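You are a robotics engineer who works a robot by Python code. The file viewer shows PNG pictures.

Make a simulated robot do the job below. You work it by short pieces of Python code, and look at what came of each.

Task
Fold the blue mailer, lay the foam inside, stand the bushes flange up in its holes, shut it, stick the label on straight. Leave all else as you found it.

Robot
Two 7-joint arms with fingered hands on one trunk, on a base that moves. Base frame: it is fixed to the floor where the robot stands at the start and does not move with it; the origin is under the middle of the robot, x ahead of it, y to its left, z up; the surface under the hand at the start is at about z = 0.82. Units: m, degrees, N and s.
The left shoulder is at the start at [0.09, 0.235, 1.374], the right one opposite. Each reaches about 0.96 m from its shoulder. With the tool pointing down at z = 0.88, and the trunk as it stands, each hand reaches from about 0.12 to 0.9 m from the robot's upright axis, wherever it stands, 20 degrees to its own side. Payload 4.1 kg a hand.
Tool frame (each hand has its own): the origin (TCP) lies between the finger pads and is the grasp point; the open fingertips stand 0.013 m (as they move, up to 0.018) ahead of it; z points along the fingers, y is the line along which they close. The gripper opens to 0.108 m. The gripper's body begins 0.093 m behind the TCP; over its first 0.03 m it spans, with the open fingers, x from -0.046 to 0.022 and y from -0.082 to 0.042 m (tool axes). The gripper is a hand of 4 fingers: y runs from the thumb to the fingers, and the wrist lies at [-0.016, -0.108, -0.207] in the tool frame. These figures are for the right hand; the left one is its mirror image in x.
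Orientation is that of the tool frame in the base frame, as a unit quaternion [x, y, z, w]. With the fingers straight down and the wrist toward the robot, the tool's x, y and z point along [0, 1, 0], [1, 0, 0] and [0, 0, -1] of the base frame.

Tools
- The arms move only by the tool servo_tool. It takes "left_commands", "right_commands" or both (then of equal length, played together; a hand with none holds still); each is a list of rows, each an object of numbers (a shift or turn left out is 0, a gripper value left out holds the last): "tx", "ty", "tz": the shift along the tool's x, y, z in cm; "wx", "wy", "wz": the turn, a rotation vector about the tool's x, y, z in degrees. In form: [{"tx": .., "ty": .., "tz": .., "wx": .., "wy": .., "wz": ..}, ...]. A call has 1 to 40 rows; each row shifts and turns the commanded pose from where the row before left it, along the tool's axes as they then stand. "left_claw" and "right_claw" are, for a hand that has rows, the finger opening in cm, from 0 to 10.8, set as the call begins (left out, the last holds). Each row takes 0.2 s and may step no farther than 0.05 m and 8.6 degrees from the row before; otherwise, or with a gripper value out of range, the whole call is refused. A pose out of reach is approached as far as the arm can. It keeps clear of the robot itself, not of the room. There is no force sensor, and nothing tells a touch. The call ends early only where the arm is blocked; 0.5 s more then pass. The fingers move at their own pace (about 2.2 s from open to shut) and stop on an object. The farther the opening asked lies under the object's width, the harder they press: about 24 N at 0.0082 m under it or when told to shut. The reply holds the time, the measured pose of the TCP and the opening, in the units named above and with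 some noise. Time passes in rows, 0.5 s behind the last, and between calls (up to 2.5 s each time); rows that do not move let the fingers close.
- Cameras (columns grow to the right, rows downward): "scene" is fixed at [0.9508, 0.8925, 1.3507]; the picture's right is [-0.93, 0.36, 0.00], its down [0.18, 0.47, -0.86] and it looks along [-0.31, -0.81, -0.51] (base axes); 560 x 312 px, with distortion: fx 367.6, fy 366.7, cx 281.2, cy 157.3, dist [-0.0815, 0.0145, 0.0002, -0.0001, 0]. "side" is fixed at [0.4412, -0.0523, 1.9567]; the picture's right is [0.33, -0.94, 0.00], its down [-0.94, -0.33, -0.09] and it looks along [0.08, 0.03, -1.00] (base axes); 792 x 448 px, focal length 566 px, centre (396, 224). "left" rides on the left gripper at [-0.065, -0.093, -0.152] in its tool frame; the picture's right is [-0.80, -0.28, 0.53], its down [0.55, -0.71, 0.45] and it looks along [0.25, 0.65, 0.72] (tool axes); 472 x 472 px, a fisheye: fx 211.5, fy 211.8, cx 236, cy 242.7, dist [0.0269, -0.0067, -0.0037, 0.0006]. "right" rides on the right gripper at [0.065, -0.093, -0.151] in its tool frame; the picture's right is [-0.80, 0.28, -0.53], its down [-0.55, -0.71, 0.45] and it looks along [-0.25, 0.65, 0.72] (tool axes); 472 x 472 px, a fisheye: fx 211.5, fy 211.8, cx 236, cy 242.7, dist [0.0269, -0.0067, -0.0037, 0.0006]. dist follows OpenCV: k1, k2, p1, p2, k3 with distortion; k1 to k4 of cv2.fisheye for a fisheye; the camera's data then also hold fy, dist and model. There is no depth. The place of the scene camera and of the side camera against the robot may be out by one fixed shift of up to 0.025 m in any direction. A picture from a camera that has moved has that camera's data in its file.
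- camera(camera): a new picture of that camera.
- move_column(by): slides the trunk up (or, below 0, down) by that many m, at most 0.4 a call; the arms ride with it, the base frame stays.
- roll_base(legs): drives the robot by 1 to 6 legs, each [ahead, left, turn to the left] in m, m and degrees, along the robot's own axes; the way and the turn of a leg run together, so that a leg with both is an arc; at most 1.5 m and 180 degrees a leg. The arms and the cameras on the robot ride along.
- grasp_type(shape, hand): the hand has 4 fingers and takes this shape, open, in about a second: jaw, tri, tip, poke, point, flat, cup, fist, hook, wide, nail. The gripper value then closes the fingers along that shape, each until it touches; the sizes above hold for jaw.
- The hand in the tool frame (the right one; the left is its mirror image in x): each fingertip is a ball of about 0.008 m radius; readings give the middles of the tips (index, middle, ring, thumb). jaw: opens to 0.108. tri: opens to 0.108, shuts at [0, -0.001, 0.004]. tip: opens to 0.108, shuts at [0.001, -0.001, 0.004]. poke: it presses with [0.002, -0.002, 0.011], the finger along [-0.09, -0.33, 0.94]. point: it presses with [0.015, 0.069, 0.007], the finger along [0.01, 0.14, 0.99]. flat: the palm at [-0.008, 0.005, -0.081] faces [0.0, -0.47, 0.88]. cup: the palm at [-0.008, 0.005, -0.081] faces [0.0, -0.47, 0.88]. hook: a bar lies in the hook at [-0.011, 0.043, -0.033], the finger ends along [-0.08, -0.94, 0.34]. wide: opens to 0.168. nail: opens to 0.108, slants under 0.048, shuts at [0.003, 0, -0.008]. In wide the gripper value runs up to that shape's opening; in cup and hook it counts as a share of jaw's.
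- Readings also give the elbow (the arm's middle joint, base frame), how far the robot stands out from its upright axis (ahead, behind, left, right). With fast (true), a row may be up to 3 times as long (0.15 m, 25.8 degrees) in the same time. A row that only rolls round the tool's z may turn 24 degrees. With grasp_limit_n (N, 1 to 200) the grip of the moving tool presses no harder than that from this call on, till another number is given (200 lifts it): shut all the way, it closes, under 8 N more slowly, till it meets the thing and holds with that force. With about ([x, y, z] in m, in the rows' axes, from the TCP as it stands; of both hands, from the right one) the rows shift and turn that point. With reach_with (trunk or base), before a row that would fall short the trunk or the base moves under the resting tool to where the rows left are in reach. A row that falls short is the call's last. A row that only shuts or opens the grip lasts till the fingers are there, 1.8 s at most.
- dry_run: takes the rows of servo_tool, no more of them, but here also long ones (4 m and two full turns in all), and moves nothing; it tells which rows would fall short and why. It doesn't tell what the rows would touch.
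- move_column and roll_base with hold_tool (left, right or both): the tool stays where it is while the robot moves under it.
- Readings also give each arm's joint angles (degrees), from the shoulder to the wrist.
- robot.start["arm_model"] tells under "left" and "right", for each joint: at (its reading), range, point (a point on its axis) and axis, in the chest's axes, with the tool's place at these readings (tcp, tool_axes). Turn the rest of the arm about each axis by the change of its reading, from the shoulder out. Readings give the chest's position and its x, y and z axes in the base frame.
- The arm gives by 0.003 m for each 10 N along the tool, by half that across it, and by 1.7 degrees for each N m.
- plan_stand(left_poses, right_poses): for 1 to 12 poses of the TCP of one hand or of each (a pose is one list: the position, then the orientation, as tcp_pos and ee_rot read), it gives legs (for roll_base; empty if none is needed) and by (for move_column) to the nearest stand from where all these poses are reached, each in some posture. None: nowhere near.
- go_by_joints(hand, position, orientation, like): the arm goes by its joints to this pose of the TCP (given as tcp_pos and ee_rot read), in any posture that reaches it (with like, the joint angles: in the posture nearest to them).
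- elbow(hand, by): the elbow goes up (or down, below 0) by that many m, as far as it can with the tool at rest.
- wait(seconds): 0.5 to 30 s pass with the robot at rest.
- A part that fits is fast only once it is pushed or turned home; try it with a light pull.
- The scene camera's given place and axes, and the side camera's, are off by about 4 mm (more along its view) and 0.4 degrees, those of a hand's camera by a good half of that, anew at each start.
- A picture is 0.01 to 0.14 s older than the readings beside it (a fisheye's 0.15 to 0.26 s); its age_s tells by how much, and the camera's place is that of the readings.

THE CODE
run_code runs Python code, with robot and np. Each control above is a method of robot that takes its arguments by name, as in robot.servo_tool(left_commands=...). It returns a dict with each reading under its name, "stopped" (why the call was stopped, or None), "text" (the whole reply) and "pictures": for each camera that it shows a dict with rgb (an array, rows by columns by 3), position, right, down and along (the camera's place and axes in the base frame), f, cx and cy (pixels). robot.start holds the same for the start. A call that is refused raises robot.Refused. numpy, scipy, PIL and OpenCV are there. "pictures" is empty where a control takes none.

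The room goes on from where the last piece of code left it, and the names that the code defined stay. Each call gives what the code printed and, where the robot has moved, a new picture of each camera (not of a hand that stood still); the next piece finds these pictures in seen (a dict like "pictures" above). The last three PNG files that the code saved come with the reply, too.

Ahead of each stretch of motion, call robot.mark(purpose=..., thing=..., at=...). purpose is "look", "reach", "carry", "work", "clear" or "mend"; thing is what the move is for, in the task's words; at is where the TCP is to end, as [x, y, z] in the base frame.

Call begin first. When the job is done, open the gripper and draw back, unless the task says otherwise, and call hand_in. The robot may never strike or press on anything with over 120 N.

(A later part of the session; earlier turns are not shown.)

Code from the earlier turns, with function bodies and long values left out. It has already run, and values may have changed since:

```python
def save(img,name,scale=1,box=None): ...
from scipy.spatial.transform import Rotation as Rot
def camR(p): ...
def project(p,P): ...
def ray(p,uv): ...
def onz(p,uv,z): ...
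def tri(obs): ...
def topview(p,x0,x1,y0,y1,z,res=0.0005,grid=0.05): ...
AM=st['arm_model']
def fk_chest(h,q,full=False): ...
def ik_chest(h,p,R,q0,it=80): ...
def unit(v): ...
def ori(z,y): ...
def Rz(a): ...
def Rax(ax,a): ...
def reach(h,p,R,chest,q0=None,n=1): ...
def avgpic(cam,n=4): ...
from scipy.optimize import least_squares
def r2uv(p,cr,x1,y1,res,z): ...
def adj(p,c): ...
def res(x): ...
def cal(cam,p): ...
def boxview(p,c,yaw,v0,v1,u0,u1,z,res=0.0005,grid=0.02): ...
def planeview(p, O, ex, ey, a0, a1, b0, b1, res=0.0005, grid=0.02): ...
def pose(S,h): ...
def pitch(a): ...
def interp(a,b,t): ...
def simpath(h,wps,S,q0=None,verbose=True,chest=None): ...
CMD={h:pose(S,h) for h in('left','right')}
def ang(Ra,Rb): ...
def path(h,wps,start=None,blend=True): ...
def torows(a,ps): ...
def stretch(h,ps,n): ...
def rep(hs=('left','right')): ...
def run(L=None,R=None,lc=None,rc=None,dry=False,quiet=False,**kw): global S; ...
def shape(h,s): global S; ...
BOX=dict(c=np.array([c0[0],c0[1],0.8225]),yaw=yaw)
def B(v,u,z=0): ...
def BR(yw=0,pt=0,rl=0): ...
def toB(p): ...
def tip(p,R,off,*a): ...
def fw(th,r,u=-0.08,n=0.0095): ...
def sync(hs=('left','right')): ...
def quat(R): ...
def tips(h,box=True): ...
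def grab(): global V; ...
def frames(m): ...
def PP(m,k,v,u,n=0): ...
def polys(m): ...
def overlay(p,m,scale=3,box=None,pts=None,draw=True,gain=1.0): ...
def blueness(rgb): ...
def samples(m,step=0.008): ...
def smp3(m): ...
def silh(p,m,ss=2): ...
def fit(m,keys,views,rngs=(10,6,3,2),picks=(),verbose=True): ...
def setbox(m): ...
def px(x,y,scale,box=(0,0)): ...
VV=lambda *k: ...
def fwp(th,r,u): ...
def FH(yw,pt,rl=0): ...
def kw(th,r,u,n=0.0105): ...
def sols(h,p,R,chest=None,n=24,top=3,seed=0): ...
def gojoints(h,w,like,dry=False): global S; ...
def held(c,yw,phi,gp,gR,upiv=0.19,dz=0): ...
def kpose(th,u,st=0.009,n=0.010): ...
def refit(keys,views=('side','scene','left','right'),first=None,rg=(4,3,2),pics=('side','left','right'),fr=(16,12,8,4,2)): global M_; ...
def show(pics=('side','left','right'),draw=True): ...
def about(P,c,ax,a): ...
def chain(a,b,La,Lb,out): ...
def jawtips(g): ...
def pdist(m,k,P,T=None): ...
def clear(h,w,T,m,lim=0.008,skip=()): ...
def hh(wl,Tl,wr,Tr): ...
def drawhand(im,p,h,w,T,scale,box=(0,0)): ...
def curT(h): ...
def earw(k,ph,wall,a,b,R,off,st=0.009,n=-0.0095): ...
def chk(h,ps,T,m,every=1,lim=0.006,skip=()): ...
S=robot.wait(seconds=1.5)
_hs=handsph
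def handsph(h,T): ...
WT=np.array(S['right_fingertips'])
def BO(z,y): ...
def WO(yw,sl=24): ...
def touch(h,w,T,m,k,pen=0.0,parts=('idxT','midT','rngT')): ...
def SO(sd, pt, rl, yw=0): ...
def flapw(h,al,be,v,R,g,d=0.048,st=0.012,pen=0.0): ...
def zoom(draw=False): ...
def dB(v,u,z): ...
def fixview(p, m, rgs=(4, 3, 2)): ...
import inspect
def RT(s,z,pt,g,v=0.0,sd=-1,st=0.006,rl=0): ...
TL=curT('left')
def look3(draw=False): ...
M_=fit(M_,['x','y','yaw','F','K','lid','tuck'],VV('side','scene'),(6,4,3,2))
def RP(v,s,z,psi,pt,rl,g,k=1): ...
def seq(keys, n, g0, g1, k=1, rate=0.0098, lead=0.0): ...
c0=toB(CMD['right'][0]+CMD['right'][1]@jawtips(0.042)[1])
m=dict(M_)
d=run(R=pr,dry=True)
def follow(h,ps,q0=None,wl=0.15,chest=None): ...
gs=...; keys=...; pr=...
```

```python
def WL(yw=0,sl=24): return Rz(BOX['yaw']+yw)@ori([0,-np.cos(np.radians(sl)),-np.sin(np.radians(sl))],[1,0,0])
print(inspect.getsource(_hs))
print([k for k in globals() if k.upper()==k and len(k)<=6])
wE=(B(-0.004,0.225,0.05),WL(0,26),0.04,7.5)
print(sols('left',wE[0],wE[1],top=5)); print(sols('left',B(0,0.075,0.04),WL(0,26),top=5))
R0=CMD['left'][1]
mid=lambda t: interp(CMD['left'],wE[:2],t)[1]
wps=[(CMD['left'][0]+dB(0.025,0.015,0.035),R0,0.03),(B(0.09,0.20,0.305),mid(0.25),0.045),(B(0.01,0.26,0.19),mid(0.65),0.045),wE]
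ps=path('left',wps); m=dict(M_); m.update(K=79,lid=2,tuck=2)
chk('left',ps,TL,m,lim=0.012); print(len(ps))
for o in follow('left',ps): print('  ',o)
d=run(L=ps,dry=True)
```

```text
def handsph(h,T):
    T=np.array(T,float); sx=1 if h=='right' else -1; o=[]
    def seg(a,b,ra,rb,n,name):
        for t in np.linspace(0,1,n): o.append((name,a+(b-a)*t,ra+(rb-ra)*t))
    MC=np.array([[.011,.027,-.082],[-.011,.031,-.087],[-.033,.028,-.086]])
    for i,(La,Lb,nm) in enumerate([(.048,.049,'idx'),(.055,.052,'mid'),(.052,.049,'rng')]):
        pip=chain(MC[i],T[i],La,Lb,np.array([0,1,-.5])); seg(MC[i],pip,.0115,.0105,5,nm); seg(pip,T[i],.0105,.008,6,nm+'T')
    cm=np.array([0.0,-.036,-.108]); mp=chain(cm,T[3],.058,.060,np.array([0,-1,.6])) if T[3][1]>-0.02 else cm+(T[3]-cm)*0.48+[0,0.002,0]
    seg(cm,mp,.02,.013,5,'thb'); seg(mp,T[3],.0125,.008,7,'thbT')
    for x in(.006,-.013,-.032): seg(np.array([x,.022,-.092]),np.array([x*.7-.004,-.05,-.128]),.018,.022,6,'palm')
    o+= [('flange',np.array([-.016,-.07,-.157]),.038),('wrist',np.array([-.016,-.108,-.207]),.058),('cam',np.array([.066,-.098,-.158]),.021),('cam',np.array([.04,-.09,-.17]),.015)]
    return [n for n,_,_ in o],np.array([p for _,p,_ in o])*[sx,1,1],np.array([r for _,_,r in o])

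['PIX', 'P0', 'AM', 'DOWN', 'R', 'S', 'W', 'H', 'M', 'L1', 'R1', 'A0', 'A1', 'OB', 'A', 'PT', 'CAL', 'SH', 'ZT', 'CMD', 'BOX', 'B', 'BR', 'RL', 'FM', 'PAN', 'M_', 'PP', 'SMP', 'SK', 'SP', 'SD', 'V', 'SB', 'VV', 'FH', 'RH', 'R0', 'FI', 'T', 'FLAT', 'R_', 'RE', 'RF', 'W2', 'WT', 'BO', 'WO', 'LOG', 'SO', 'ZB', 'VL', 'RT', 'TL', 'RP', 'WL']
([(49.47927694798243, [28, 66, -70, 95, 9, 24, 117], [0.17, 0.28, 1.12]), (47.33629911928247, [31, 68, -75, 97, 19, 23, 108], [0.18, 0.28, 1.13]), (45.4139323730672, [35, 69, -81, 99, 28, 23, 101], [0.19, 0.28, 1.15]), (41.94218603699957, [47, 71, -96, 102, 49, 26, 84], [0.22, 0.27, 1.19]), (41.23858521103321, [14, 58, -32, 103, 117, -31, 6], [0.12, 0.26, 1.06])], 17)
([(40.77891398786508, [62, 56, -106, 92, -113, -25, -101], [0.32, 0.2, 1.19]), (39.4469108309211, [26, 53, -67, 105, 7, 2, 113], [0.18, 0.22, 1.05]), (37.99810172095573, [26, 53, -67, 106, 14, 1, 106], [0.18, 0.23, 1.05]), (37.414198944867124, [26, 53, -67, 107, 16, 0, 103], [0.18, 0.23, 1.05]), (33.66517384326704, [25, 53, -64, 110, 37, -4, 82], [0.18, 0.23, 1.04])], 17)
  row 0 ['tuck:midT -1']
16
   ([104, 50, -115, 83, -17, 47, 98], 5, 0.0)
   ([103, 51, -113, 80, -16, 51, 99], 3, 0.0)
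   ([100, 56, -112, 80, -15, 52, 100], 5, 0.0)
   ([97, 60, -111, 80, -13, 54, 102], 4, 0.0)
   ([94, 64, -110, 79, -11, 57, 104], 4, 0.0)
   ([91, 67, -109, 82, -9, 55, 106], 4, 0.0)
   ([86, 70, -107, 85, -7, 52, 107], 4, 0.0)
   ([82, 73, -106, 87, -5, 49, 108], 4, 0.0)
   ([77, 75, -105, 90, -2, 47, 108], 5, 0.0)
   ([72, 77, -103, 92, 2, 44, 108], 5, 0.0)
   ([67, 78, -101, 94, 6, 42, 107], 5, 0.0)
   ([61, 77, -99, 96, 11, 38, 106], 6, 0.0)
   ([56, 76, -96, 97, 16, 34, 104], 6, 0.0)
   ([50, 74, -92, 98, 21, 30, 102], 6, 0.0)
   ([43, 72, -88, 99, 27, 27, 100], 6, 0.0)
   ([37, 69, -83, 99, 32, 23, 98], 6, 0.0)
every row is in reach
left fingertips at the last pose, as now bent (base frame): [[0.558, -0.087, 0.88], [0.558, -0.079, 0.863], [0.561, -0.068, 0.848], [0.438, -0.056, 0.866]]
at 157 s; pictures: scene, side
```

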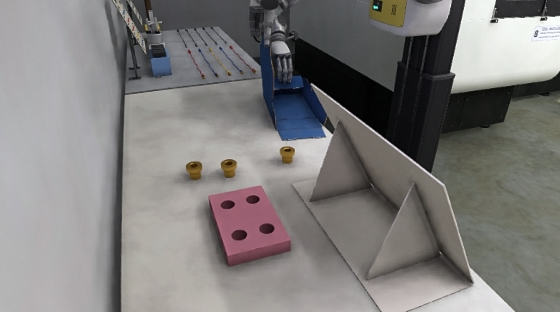

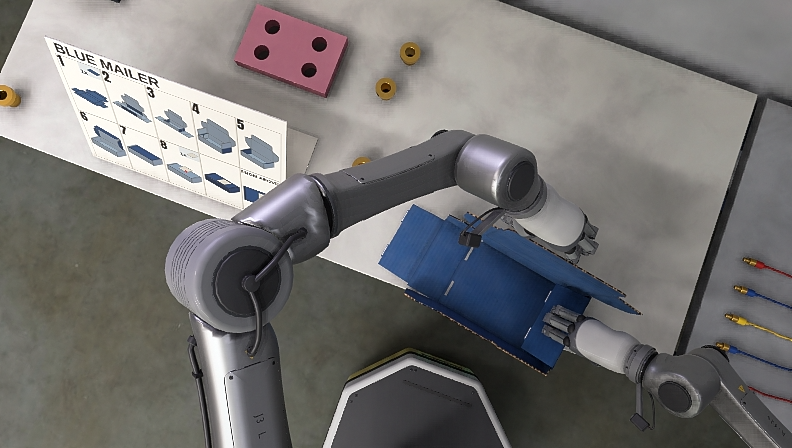

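```python
print('WT',WT)
def carddist(P):
    a=np.array([0.46,0.19,0.82]); e1=np.array([0.15,0,0.27]); e2=np.array([0,0.42,0]); P=np.atleast_2d(P)
    s=np.clip((P-a)@e1/(e1@e1),0,1); t=np.clip((P-a)@e2/(e2@e2),0,1); return np.linalg.norm(P-a-s[:,None]*e1-t[:,None]*e2,axis=1)
def armcard(h,ps,fol=None,T=None):
    ch=np.array(S['chest position']); CR=np.array(S['chest axes']).T; out=[]
    for w,o in zip(ps,fol or follow(h,ps)):
        pts=fk_chest(h,np.array(o[0],float),True)[2]@CR.T+ch; nm,C,r=handsph(h,TL if T is None else T)
        out.append(int(1e3*min((carddist(np.linspace(pts[3],pts[5],8))-0.055).min(),(carddist(C@w[1].T+w[0])-r).min())))
    return out
wps[0]=(CMD['left'][0]+dB(0.03,0.012,0.04),R0,0.03); wps[-1]=(B(-0.004,0.215,0.05),WL(0,26),0.04,7.5)
ps=path('left',wps); ac=armcard('left',ps); print(ac)
if min(ac)>25:
    robot.mark(purpose='reach',thing='mailer left ears',at=ps[-1][0].tolist())
    run(L=ps); shape('left','wide'); print(tips('left'),tips('right')); grab()
    M_.update(K=79,lid=2,tuck=2); M_=fit(M_,['x','y','yaw','F','K','lid','tuck','eFL','eKL'],VV('side','scene','left'),(8,6,4,3,2)); show(('side','left','scene'))
```

```text
WT [[ 0.0094  0.0906 -0.0189]
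 [-0.0099  0.0919 -0.0191]
 [-0.0267  0.092  -0.0221]
 [-0.0112 -0.0897 -0.0161]]
[309, 311, 277, 245, 207, 168, 132, 99, 70, 53, 49, 46, 45, 45, 47, 52]
left tcp [ 0.4963 -0.0787  0.8732] err mm [ 0.2  0.4 -0.3] deg 0.3 gap 0.1039 q [46, 71, -94, 104, 50, 24, 82] elbow [0.21 0.27 1.18]
left wide 0.1651 [[-0.0088, 0.0904, -0.018], [0.0094, 0.0903, -0.0174], [0.0276, 0.0881, -0.0191], [0.0096, -0.0889, -0.0147]]
[[ 0.0865  0.2275  0.0659]
 [ 0.0865  0.235   0.0493]
 [ 0.0843  0.2446  0.0337]
 [-0.0927  0.233   0.0473]] [[-0.0194 -0.0769  0.0644]
 [ 0.0002 -0.075   0.0644]
 [ 0.0171 -0.0816  0.0666]
 [-0.0085 -0.1322  0.054 ]]
{'x': 0.4592, 'y': -0.2926, 'yaw': -10.5, 'F': 78.7, 'K': 80.8, 'lid': 1.6, 'tuck': 4.6, 'eFL': -6.1, 'eKL': 1.3} n [189, 318, 182] med 0.53
at 162 s; pictures: scene, right, left, side, a.png, b.png, c.png
```

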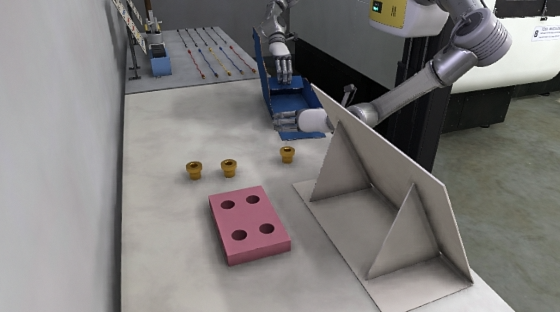

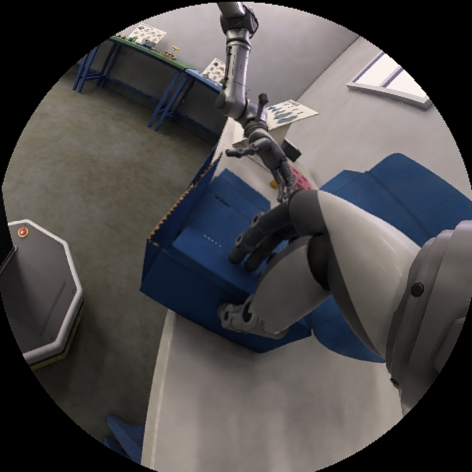

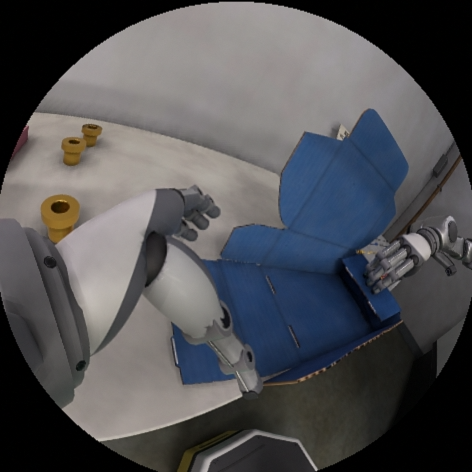

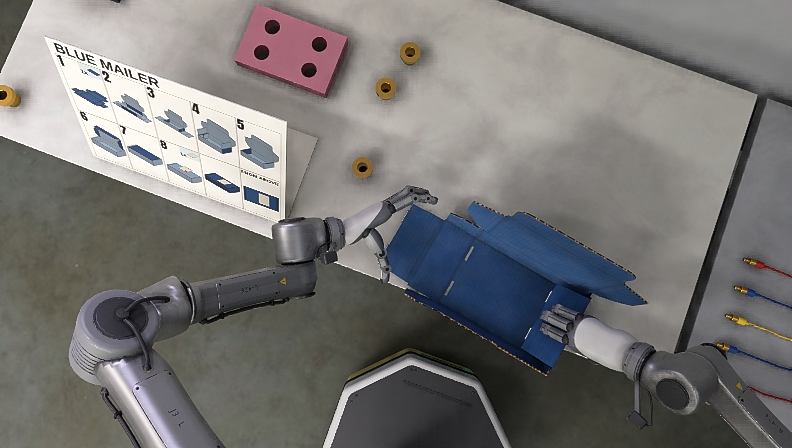

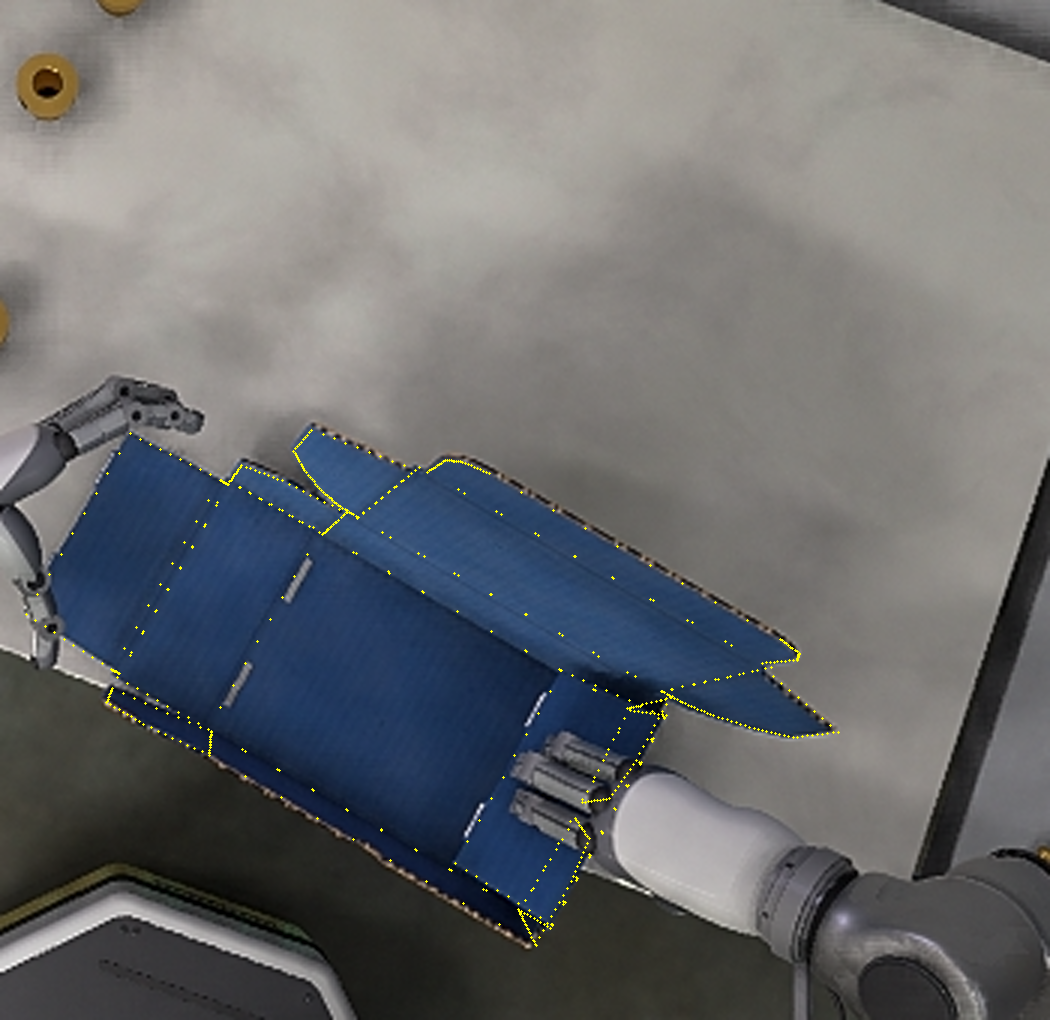

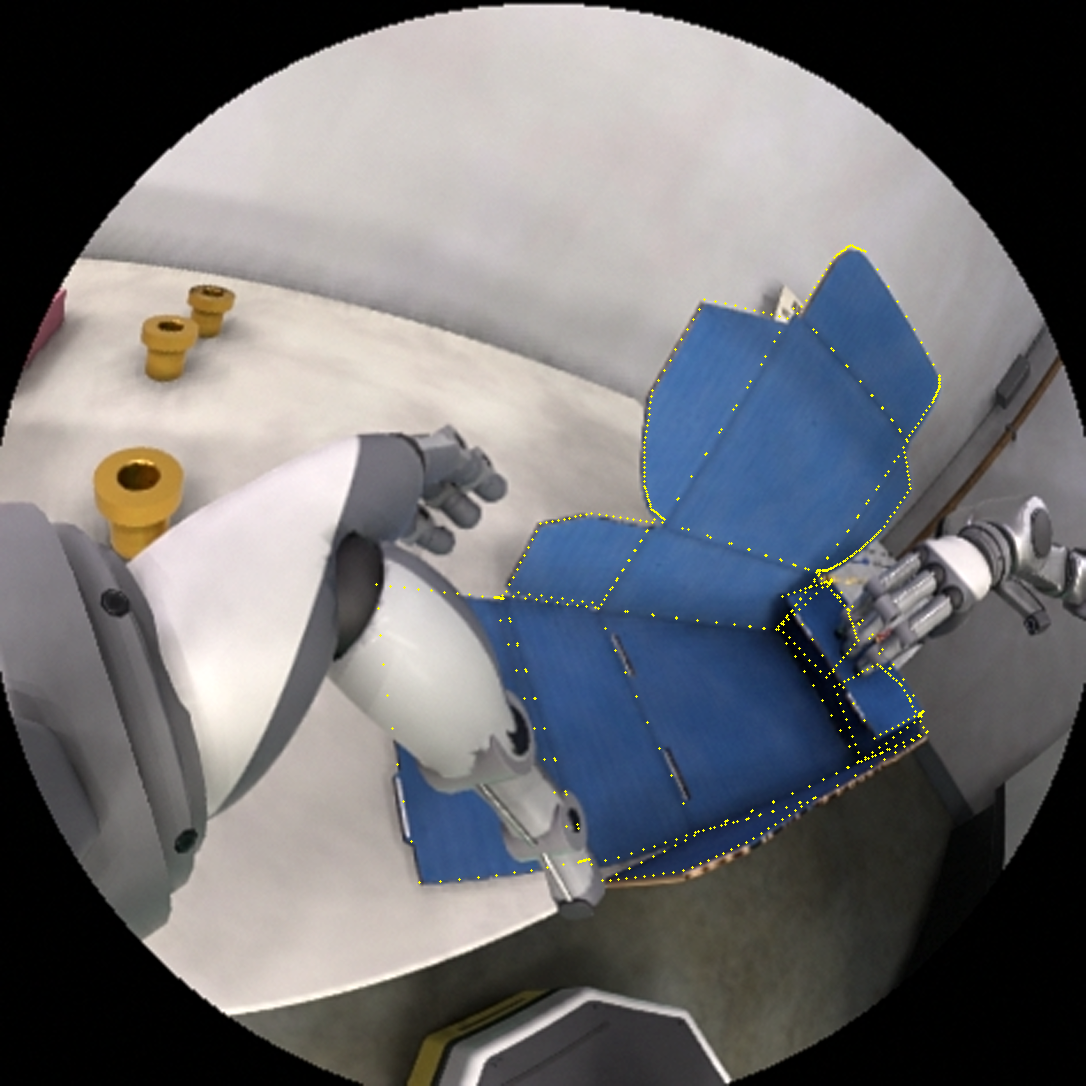

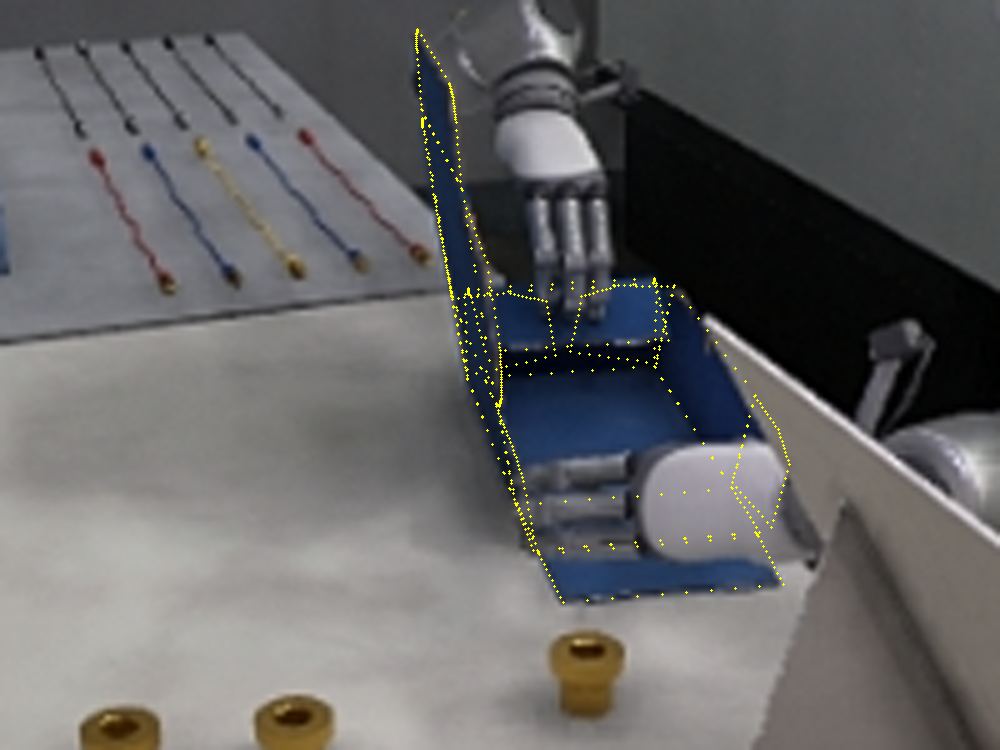

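```python
setbox(M_)
WT2=curT('left')
def widetips(g):
    if g<=0.104: return jawtips(g)
    t=min((g-0.104)/0.061,1.05); A=jawtips(0.104); T=A+(WT2-A)*t; T[:,2]=A[:,2]+(WT2[:,2]-A[:,2])*t**1.4; return T
def LW(v,u,z,g,yw=0,sl=26):
    # place the point midway between the middle fingertip and the thumb tip
    T=widetips(g)*[-1,1,1]; return tip(B(v,u,z),WL(yw,sl),(T[1]+T[3])/2)
def earsolve(w,T,m,h='left',ks=('eFL','eKL')):
    nm,C,r=handsph(h,T); P=C@w[1].T+w[0]; m=dict(m); o=[]
    for k in ks:
        for it in range(200):
            d=pdist(m,k,P,frames(m))-r-0.001
            if d.min()>0: break
            last=nm[d.argmin()]; m[k]+=1
        o.append((round(m[k]),nm[d.argmin()],round(d.min()*1e3)))
    return m,o
g0=0.165
eng=[LW(0.0,0.205,0.04,g0,-6)+(0.015,4),LW(0.006,0.190,0.036,g0,-8)+(0.008,4),LW(-0.004,0.186,0.036,g0,-7)+(0.005,4),LW(-0.011,0.183,0.036,g0,-5)+(0.005,4),LW(-0.011,0.173,0.036,g0,0)+(0.005,3)]
pe=path('left',eng); m=dict(M_)
for w in pe:
    T=widetips(g0); m,o=earsolve(w,T,m); print(np.round([toB(w[0]+w[1]@(T[i]*[-1,1,1])) for i in (0,1,3)],3).tolist(),o,clear('left',w,T,m,0.005,skip=('eFL','eKL')))
```

```text
[[0.088, 0.21, 0.062], [0.089, 0.218, 0.045], [-0.091, 0.225, 0.044]] [(-6, 'thbT', 26), (1, 'idxT', 16)] []
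[[0.089, 0.192, 0.058], [0.089, 0.2, 0.041], [-0.089, 0.215, 0.04]] [(-6, 'thbT', 16), (1, 'idxT', 1)] []
[[0.091, 0.182, 0.056], [0.092, 0.19, 0.039], [-0.087, 0.208, 0.038]] [(-6, 'thbT', 11), (3, 'idxT', 0)] []
[[0.093, 0.174, 0.054], [0.094, 0.181, 0.037], [-0.084, 0.203, 0.036]] [(-6, 'thbT', 6), (3, 'idxT', 0)] []
[[0.091, 0.17, 0.053], [0.092, 0.178, 0.037], [-0.086, 0.199, 0.035]] [(-6, 'thbT', 2), (7, 'idxT', 1)] []
[[0.086, 0.169, 0.053], [0.087, 0.177, 0.037], [-0.091, 0.197, 0.035]] [(0, 'thbT', 1), (12, 'idxT', 1)] []
[[0.082, 0.169, 0.053], [0.082, 0.176, 0.037], [-0.096, 0.193, 0.035]] [(1, 'thbT', 0), (16, 'idxT', 1)] []
[[0.078, 0.169, 0.053], [0.078, 0.176, 0.037], [-0.1, 0.189, 0.035]] [(4, 'thbT', 1), (20, 'idxT', 1)] []
[[0.078, 0.168, 0.053], [0.079, 0.175, 0.037], [-0.101, 0.18, 0.035]] [(11, 'thbT', 0), (20, 'idxT', 1)] []
[[0.079, 0.167, 0.053], [0.079, 0.174, 0.037], [-0.101, 0.172, 0.035]] [(18, 'thbT', 1), (20, 'idxT', 0)] []
at 162 s; pictures: none, as the robot has not moved
```

```python
eng=[LW(0.003,0.208,0.04,g0,-8)+(0.015,4),LW(0.008,0.193,0.036,g0,-11)+(0.009,4),LW(-0.002,0.191,0.036,g0,-11)+(0.006,4),LW(-0.011,0.189,0.036,g0,-9)+(0.006,4),LW(-0.011,0.178,0.036,g0,-2)+(0.006,3.5)]
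pe=path('left',eng); m=dict(M_)
for w in pe:
    T=widetips(g0); m,o=earsolve(w,T,m); print(np.round([toB(w[0]+w[1]@(T[i]*[-1,1,1])) for i in (0,1,3)],3).tolist(),o,clear('left',w,T,m,0.005,skip=('eFL','eKL')))
d=run(L=pe,dry=True)
robot.mark(purpose='reach',thing='mailer left ears',at=pe[-1][0].tolist())
run(L=pe); print(tips('left'),tips('right')); grab()
M_.update(eFL=m['eFL'],eKL=m['eKL']); M_=fit(M_,['x','y','yaw','F','K','lid','tuck','eFL','eKL'],VV('side','scene','left'),(6,4,3,2))
LB=(380,180,530,330)
def lookL(draw=True):
    save(np.hstack([overlay(V['side'],M_,5,LB,draw=False,gain=1.5),overlay(V['side'],M_,5,LB,gain=1.5)]),'a.png'); save(overlay(V['left'],M_,3.5,(130,150,420,440),draw=draw,gain=1.5),'b.png'); save(overlay(V['right'],M_,4,(110,120,330,380),draw=False,gain=1.5),'c.png')
lookL()
```

```text
[[0.09, 0.209, 0.062], [0.09, 0.216, 0.045], [-0.089, 0.227, 0.044]] [(-6, 'thbT', 29), (1, 'idxT', 15)] []
[[0.091, 0.189, 0.057], [0.092, 0.197, 0.041], [-0.086, 0.219, 0.039]] [(-6, 'thbT', 21), (1, 'idxT', 1)] []
[[0.093, 0.178, 0.055], [0.094, 0.186, 0.038], [-0.083, 0.213, 0.037]] [(-6, 'thbT', 17), (1, 'idxT', 0)] []
[[0.094, 0.169, 0.053], [0.095, 0.177, 0.037], [-0.081, 0.209, 0.035]] [(-6, 'thbT', 13), (4, 'idxT', 1)] []
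[[0.088, 0.168, 0.053], [0.089, 0.176, 0.037], [-0.087, 0.208, 0.035]] [(-6, 'thbT', 9), (10, 'idxT', 1)] []
[[0.082, 0.168, 0.053], [0.083, 0.175, 0.037], [-0.093, 0.205, 0.035]] [(-6, 'thbT', 7), (15, 'idxT', 0)] []
[[0.077, 0.169, 0.053], [0.078, 0.176, 0.037], [-0.1, 0.202, 0.035]] [(-6, 'thbT', 5), (20, 'idxT', 0)] []
[[0.078, 0.169, 0.053], [0.078, 0.176, 0.037], [-0.1, 0.191, 0.035]] [(0, 'thbT', 0), (20, 'idxT', 1)] []
[[0.078, 0.169, 0.053], [0.079, 0.176, 0.037], [-0.101, 0.18, 0.035]] [(11, 'thbT', 0), (20, 'idxT', 1)] []
every row is in reach
left fingertips at the last pose, as now bent (base frame): [[0.566, -0.141, 0.877], [0.569, -0.133, 0.861], [0.568, -0.123, 0.844], [0.393, -0.096, 0.858]]
left tcp [ 0.4754 -0.1294  0.8602] err mm [-0.7  4.2 -0.8] deg 0.6 gap 0.1675 q [40, 67, -86, 108, 51, 16, 77] elbow [0.21 0.26 1.15]
[[ 0.0783  0.1727  0.0535]
 [ 0.0792  0.1786  0.0368]
 [ 0.0792  0.1921  0.0217]
 [-0.1045  0.187   0.0347]] [[-0.0217 -0.0765  0.0609]
 [-0.002  -0.0752  0.0621]
 [ 0.0148 -0.0802  0.0642]
 [-0.0107 -0.1317  0.0514]]
{'x': 0.4543, 'y': -0.2971, 'yaw': -8.0, 'F': 78.6, 'K': 82.0, 'lid': 0.6, 'tuck': 4.6, 'eFL': 3.1, 'eKL': 2.1} n [174, 271, 169] med 0.5
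at 165 s; pictures: scene, left, side, a.png, b.png, c.png
```

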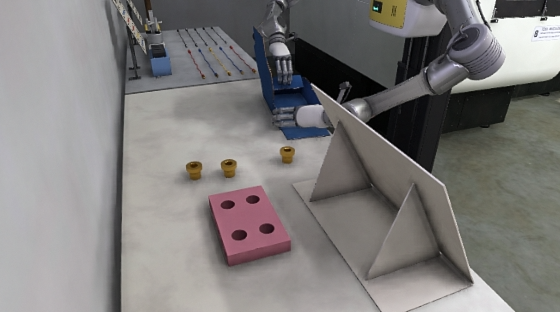

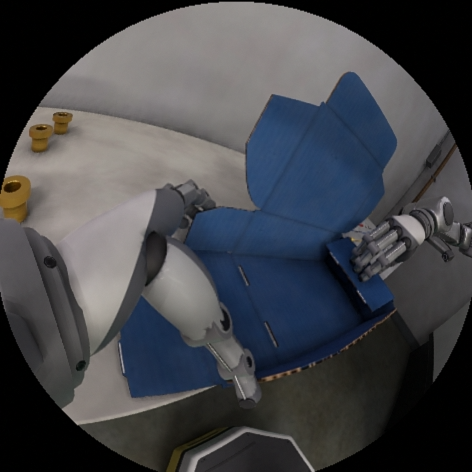

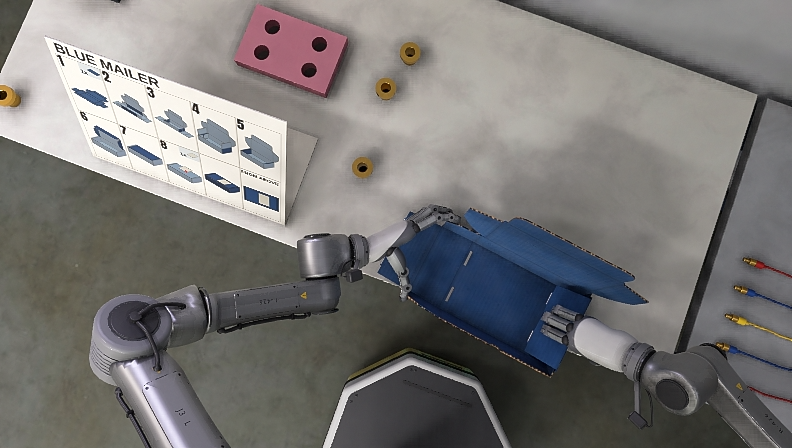

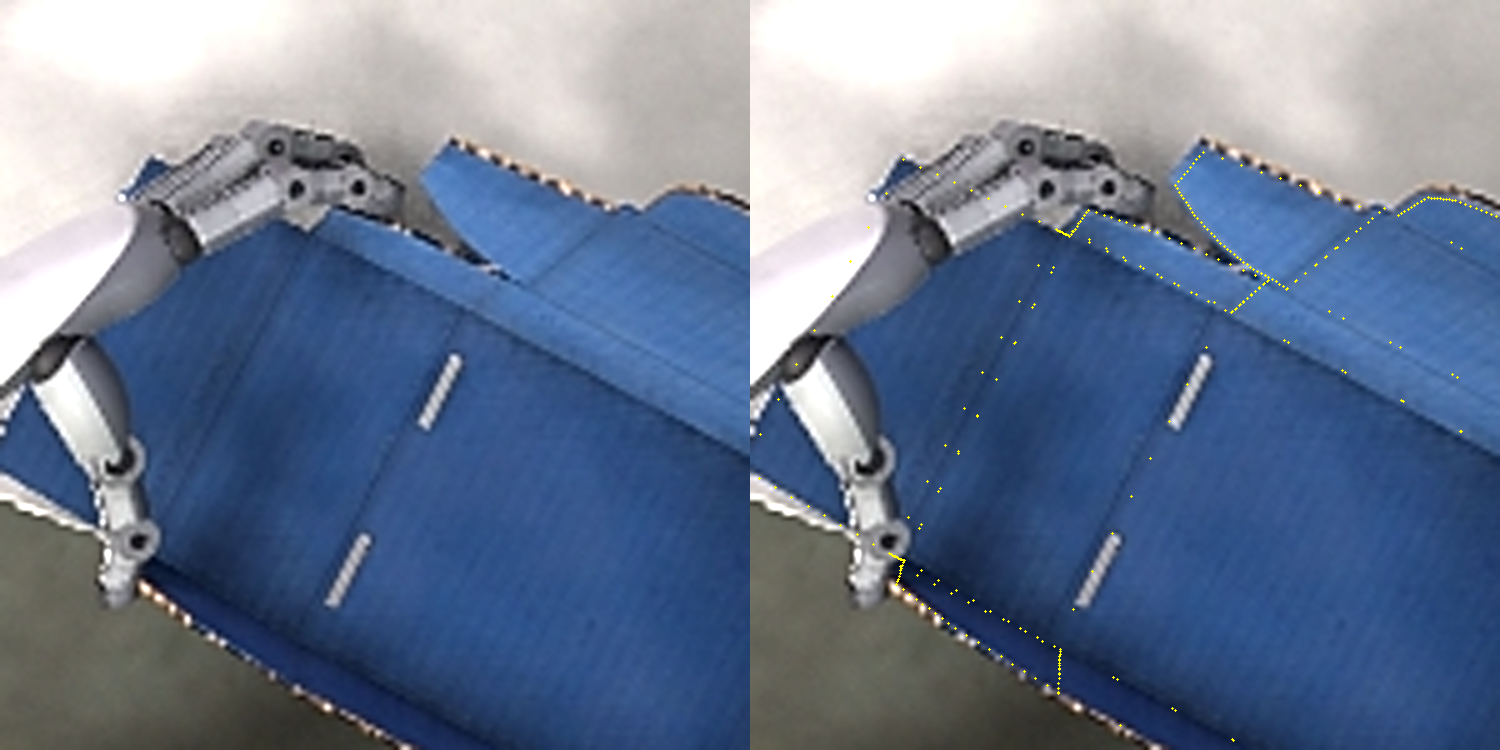

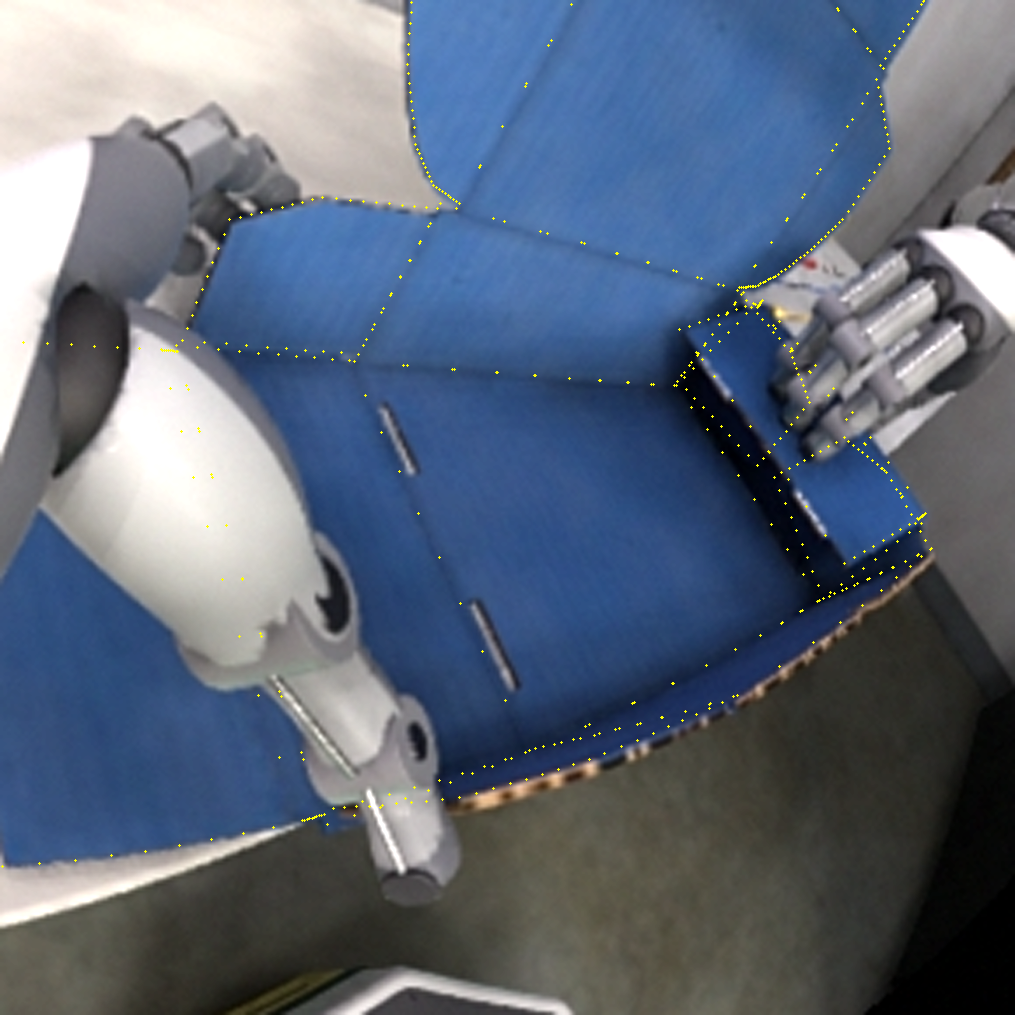

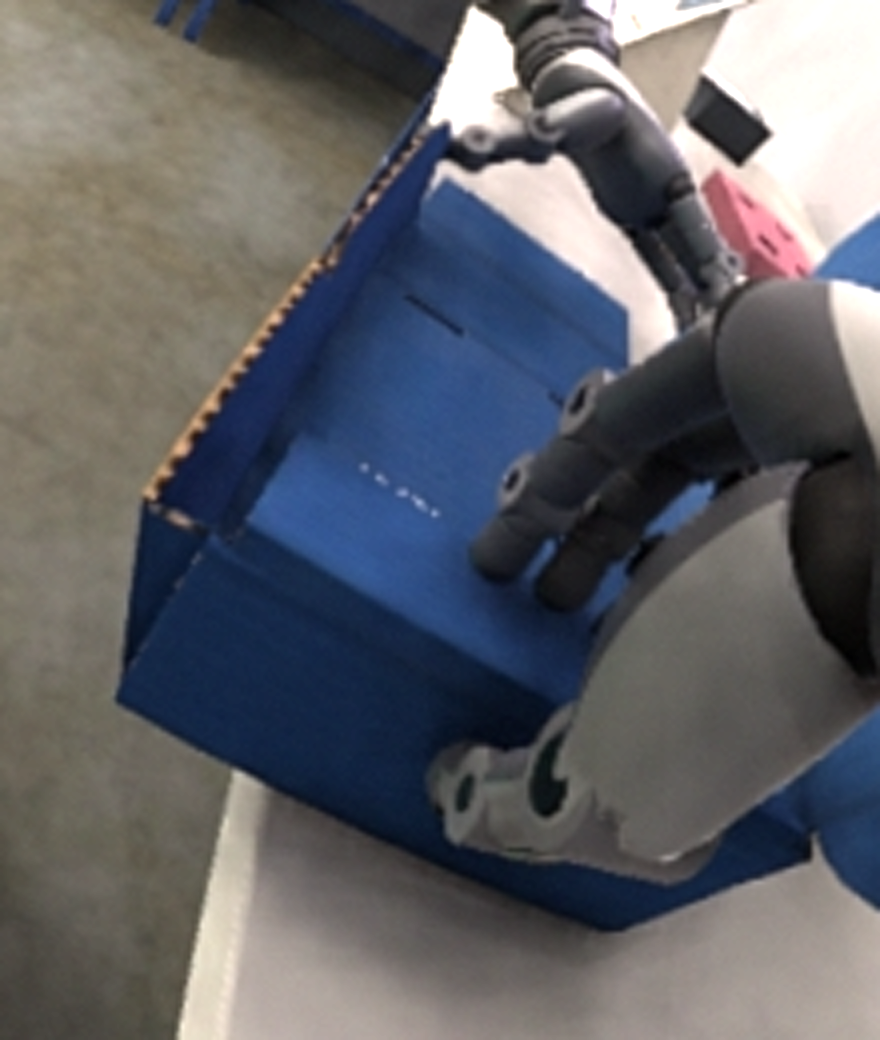

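```python
setbox(M_); print(toB(CMD['left'][0]),tips('left'))
w1=(B(-0.002,0.166,0.040),WL(-1,26),0.003,2); w2=(B(0.0,0.157,0.043),WL(0,26),0.002,2)
pc=path('left',[w1,w2]); pc=stretch('left',pc,10)
m=dict(M_)
for i,w in enumerate(pc):
    g=max(0.07,0.165-0.0098*(i+1)); T=widetips(g); m,o=earsolve(w,T,m); print(round(g,3),np.round([toB(w[0]+w[1]@(T[i]*[-1,1,1])) for i in (0,1,3)],3).tolist(),o,clear('left',w,T,m,0.005,skip=('eFL','eKL')))
po=path('left',[(B(0.0,0.070,0.043),WL(0,26),0.009)],start=pc[-1])
for w in po:
    m,o=earsolve(w,T,m); print(np.round([toB(w[0]+w[1]@(T[i]*[-1,1,1])) for i in (0,1,3)],3).tolist(),o,clear('left',w,T,m,0.005,skip=('eFL','eKL')),hh(w,T,CMD['right'],curT('right')))
d=run(L=pc+po,dry=True)
robot.mark(purpose='work',thing='mailer left ears',at=po[-1][0].tolist())
run(L=pc,lc=7.0); print(tips('left'),tips('right')); grab()
M_.update(eFL=55,eKL=55); M_=fit(M_,['x','y','yaw','F','K','lid','tuck'],VV('side','scene','left'),(6,4,3,2)); lookL()
```

```text
[-0.00109392  0.16492277  0.03750269] [[ 0.0901  0.1741  0.0535]
 [ 0.0912  0.18    0.0368]
 [ 0.0918  0.1935  0.0217]
 [-0.0919  0.1965  0.0347]]
0.155 [[0.084, 0.169, 0.052], [0.085, 0.176, 0.035], [-0.085, 0.184, 0.035]] [(15, 'thbT', 0), (12, 'idxT', 0)] []
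0.145 [[0.079, 0.167, 0.051], [0.079, 0.175, 0.034], [-0.081, 0.179, 0.035]] [(19, 'thbT', 1), (18, 'idxT', 1)] []
0.136 [[0.073, 0.165, 0.05], [0.074, 0.173, 0.033], [-0.077, 0.174, 0.035]] [(22, 'thbT', 1), (23, 'idxT', 0)] []
0.126 [[0.069, 0.161, 0.049], [0.069, 0.169, 0.032], [-0.072, 0.17, 0.034]] [(25, 'thbT', 0), (31, 'idxT', 1)] []
0.116 [[0.064, 0.157, 0.048], [0.064, 0.165, 0.031], [-0.067, 0.166, 0.034]] [(29, 'thbT', 0), (38, 'idxT', 0)] []
0.106 [[0.059, 0.154, 0.048], [0.06, 0.162, 0.031], [-0.062, 0.163, 0.034]] [(36, 'thbT', 1), (45, 'idxT', 0)] []
0.096 [[0.055, 0.153, 0.048], [0.055, 0.161, 0.031], [-0.057, 0.161, 0.036]] [(42, 'thbT', 1), (51, 'idxT', 1)] []
0.087 [[0.05, 0.152, 0.049], [0.051, 0.16, 0.031], [-0.052, 0.159, 0.037]] [(48, 'thbT', 1), (55, 'idxT', 0)] []
0.077 [[0.045, 0.151, 0.049], [0.046, 0.159, 0.032], [-0.046, 0.157, 0.039]] [(53, 'thbT', 1), (60, 'idxT', 1)] []
0.07 [[0.042, 0.149, 0.049], [0.043, 0.158, 0.032], [-0.043, 0.156, 0.04]] [(57, 'thbT', 1), (62, 'idxT', 0)] []
[[0.042, 0.141, 0.049], [0.043, 0.149, 0.032], [-0.043, 0.147, 0.04]] [(65, 'thbT', 1), (72, 'idxT', 1)] [] idxT-mid 184
[[0.042, 0.132, 0.049], [0.043, 0.14, 0.032], [-0.043, 0.138, 0.04]] [(75, 'thbT', 1), (83, 'idxT', 1)] [] idxT-mid 176
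[[0.042, 0.123, 0.049], [0.043, 0.132, 0.032], [-0.043, 0.13, 0.04]] [(86, 'thbT', 0), (95, 'idxT', 0)] [] idxT-mid 168
[[0.042, 0.115, 0.049], [0.043, 0.123, 0.032], [-0.043, 0.121, 0.04]] [(98, 'thbT', 0), (107, 'idxT', 0)] [] idxT-mid 160
[[0.042, 0.106, 0.049], [0.043, 0.114, 0.032], [-0.043, 0.112, 0.04]] [(110, 'thbT', 0), (118, 'idxT', 0)] [] idxT-mid 152
[[0.042, 0.097, 0.049], [0.043, 0.106, 0.032], [-0.043, 0.104, 0.04]] [(121, 'thbT', 0), (128, 'idxT', 0)] [] idxT-mid 144
[[0.042, 0.089, 0.049], [0.043, 0.097, 0.032], [-0.043, 0.095, 0.04]] [(130, 'thbT', 0), (136, 'idxT', 0)] [] idxT-mid 136
[[0.042, 0.08, 0.049], [0.043, 0.088, 0.032], [-0.043, 0.086, 0.04]] [(138, 'thbT', 1), (142, 'idxT', 0)] [] idxT-mid 128
[[0.042, 0.071, 0.049], [0.043, 0.079, 0.032], [-0.043, 0.077, 0.04]] [(144, 'thbT', 1), (147, 'idxT', 0)] [] idxT-mid 120
[[0.042, 0.062, 0.049], [0.043, 0.071, 0.032], [-0.043, 0.069, 0.04]] [(148, 'thbT', 0), (151, 'idxT', 0)] [] idxT-mid 112
every row is in reach
left fingertips at the last pose, as now bent (base frame): [[0.556, -0.227, 0.882], [0.558, -0.22, 0.866], [0.56, -0.207, 0.851], [0.377, -0.194, 0.864]]
left tcp [ 0.477  -0.1404  0.8668] err mm [0.9 1.2 0.3] deg 0.4 gap 0.1215 q [27, 64, -68, 113, 58, 4, 66] elbow [0.17 0.26 1.1 ]
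[[ 0.063   0.1529  0.0516]
 [ 0.0615  0.1611  0.0338]
 [ 0.0655  0.1709  0.0199]
 [-0.0568  0.1606  0.0365]] [[-0.0196 -0.0724  0.0585]
 [-0.0022 -0.0697  0.0601]
 [ 0.0158 -0.0757  0.0624]
 [-0.012  -0.1284  0.0486]]
{'x': 0.4512, 'y': -0.2965, 'yaw': -6.9, 'F': 79.6, 'K': 80.1, 'lid': 3.2, 'tuck': 3.3} n [192, 295, 167] med 0.51
at 168 s; pictures: scene, left, side, a.png, b.png, c.png
```

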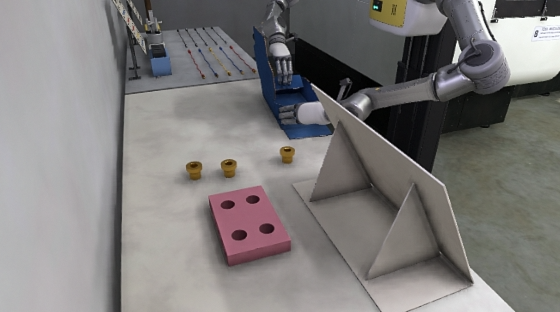

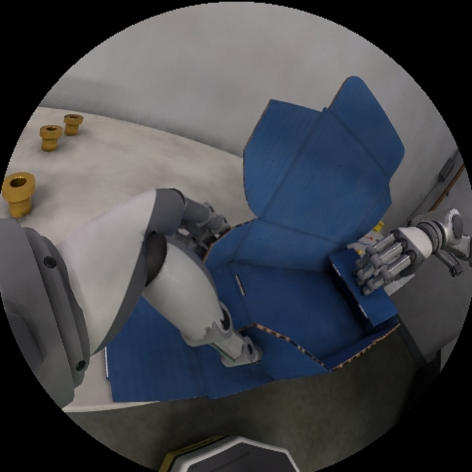

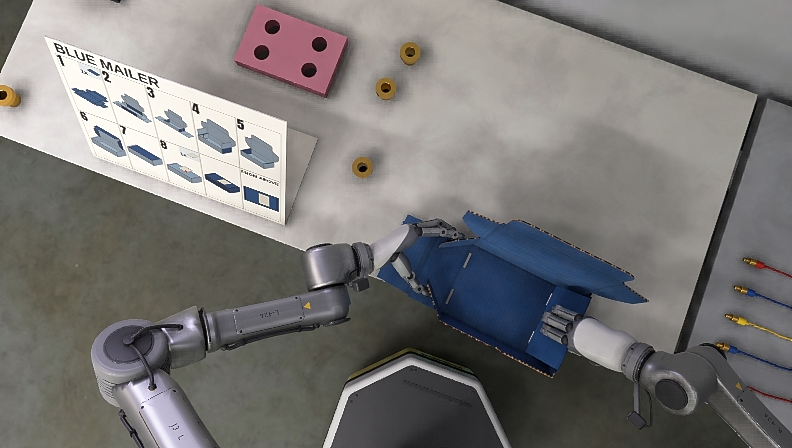

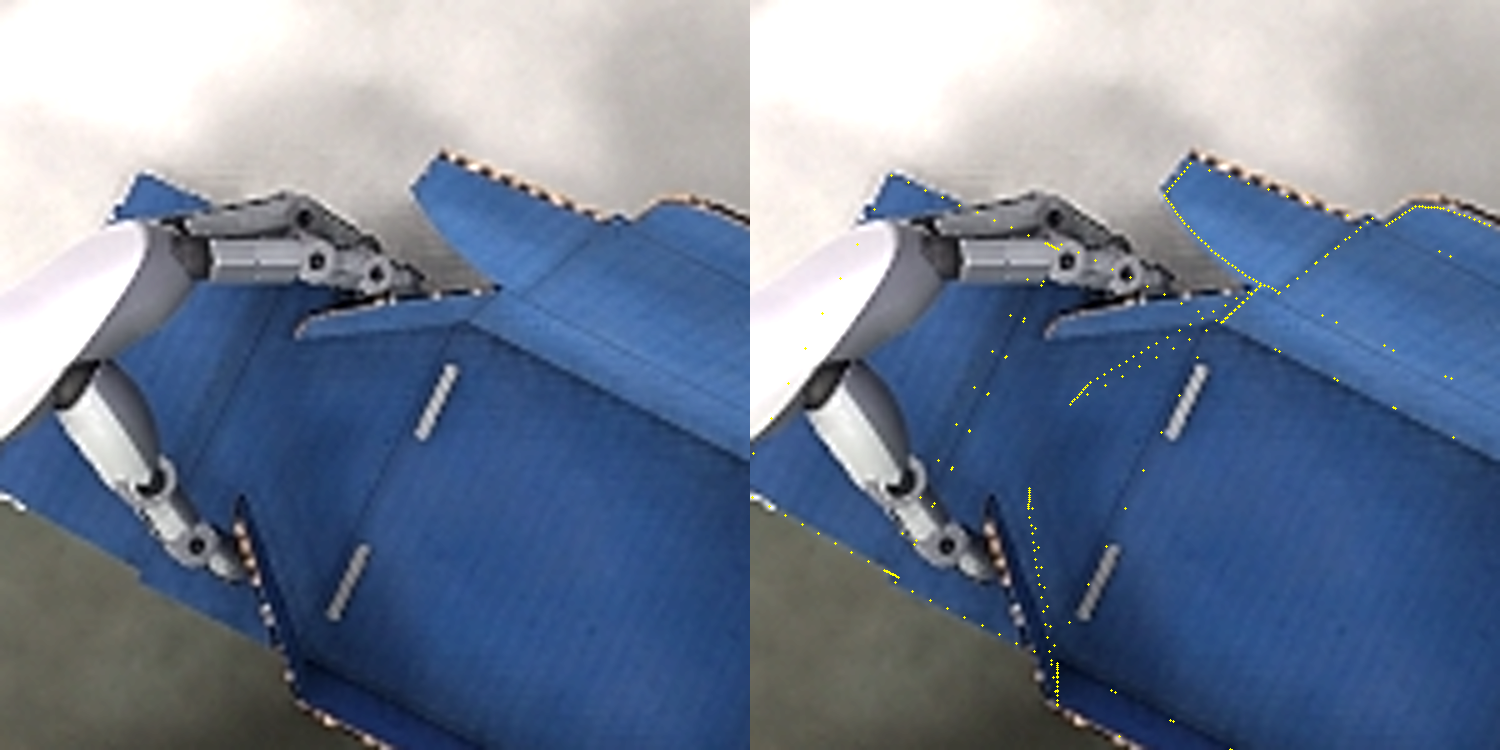

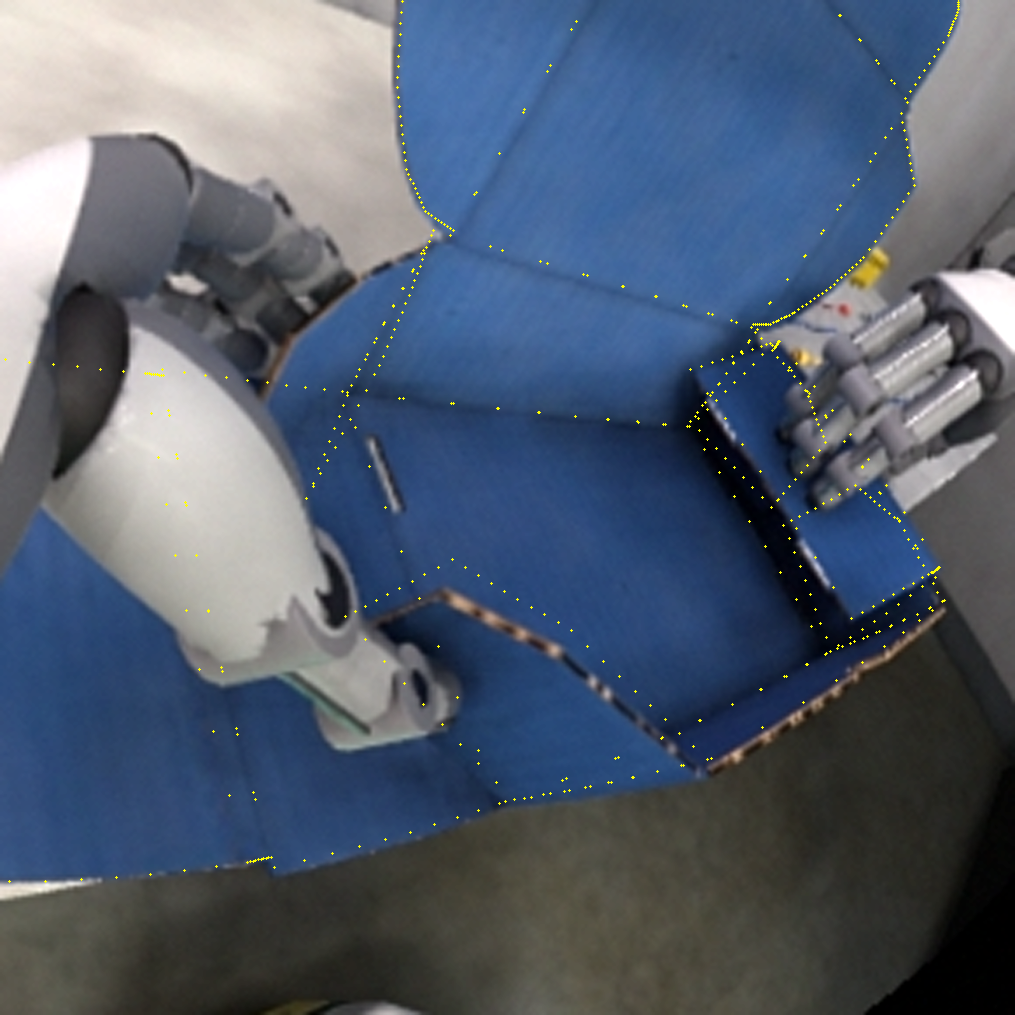

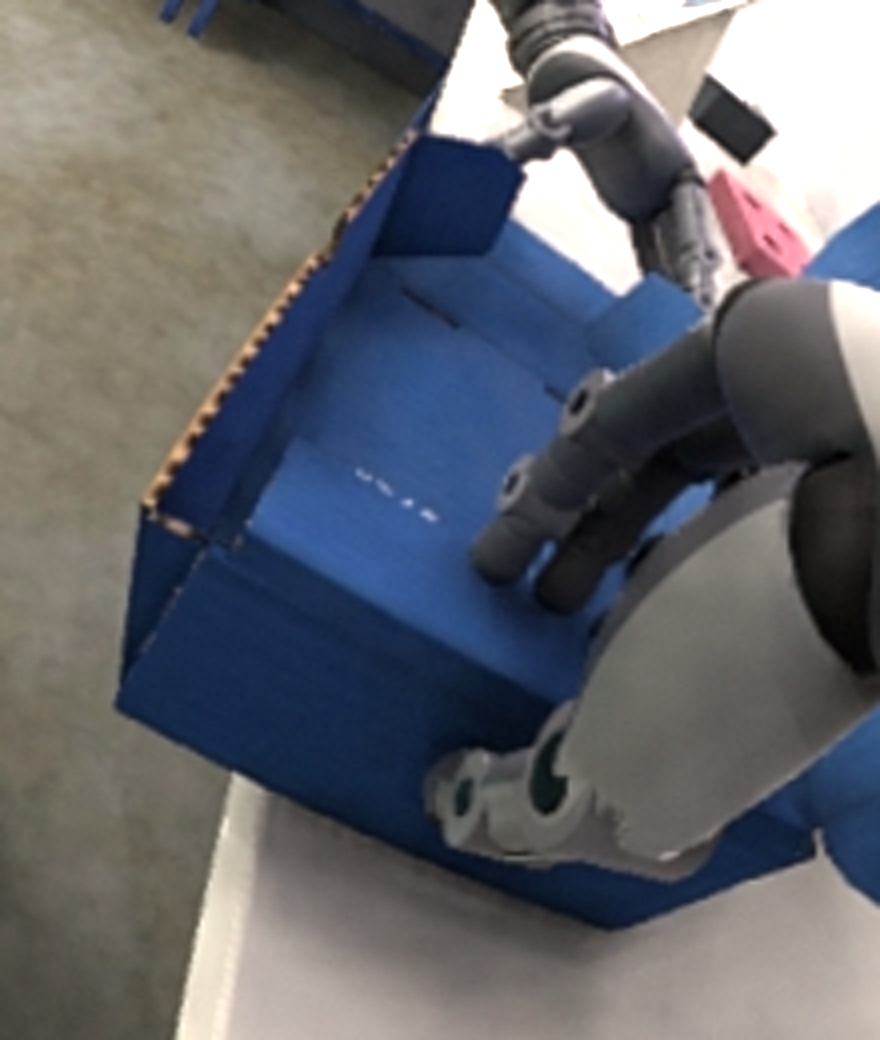

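```python
r=robot.camera(camera='left'); print(r.keys()); print(r['text'][:1500])
```

```text
dict_keys(['stopped', 'text', 'taken', 'pictures'])
taken
at 168 s; pictures: none, as the robot has not moved
```

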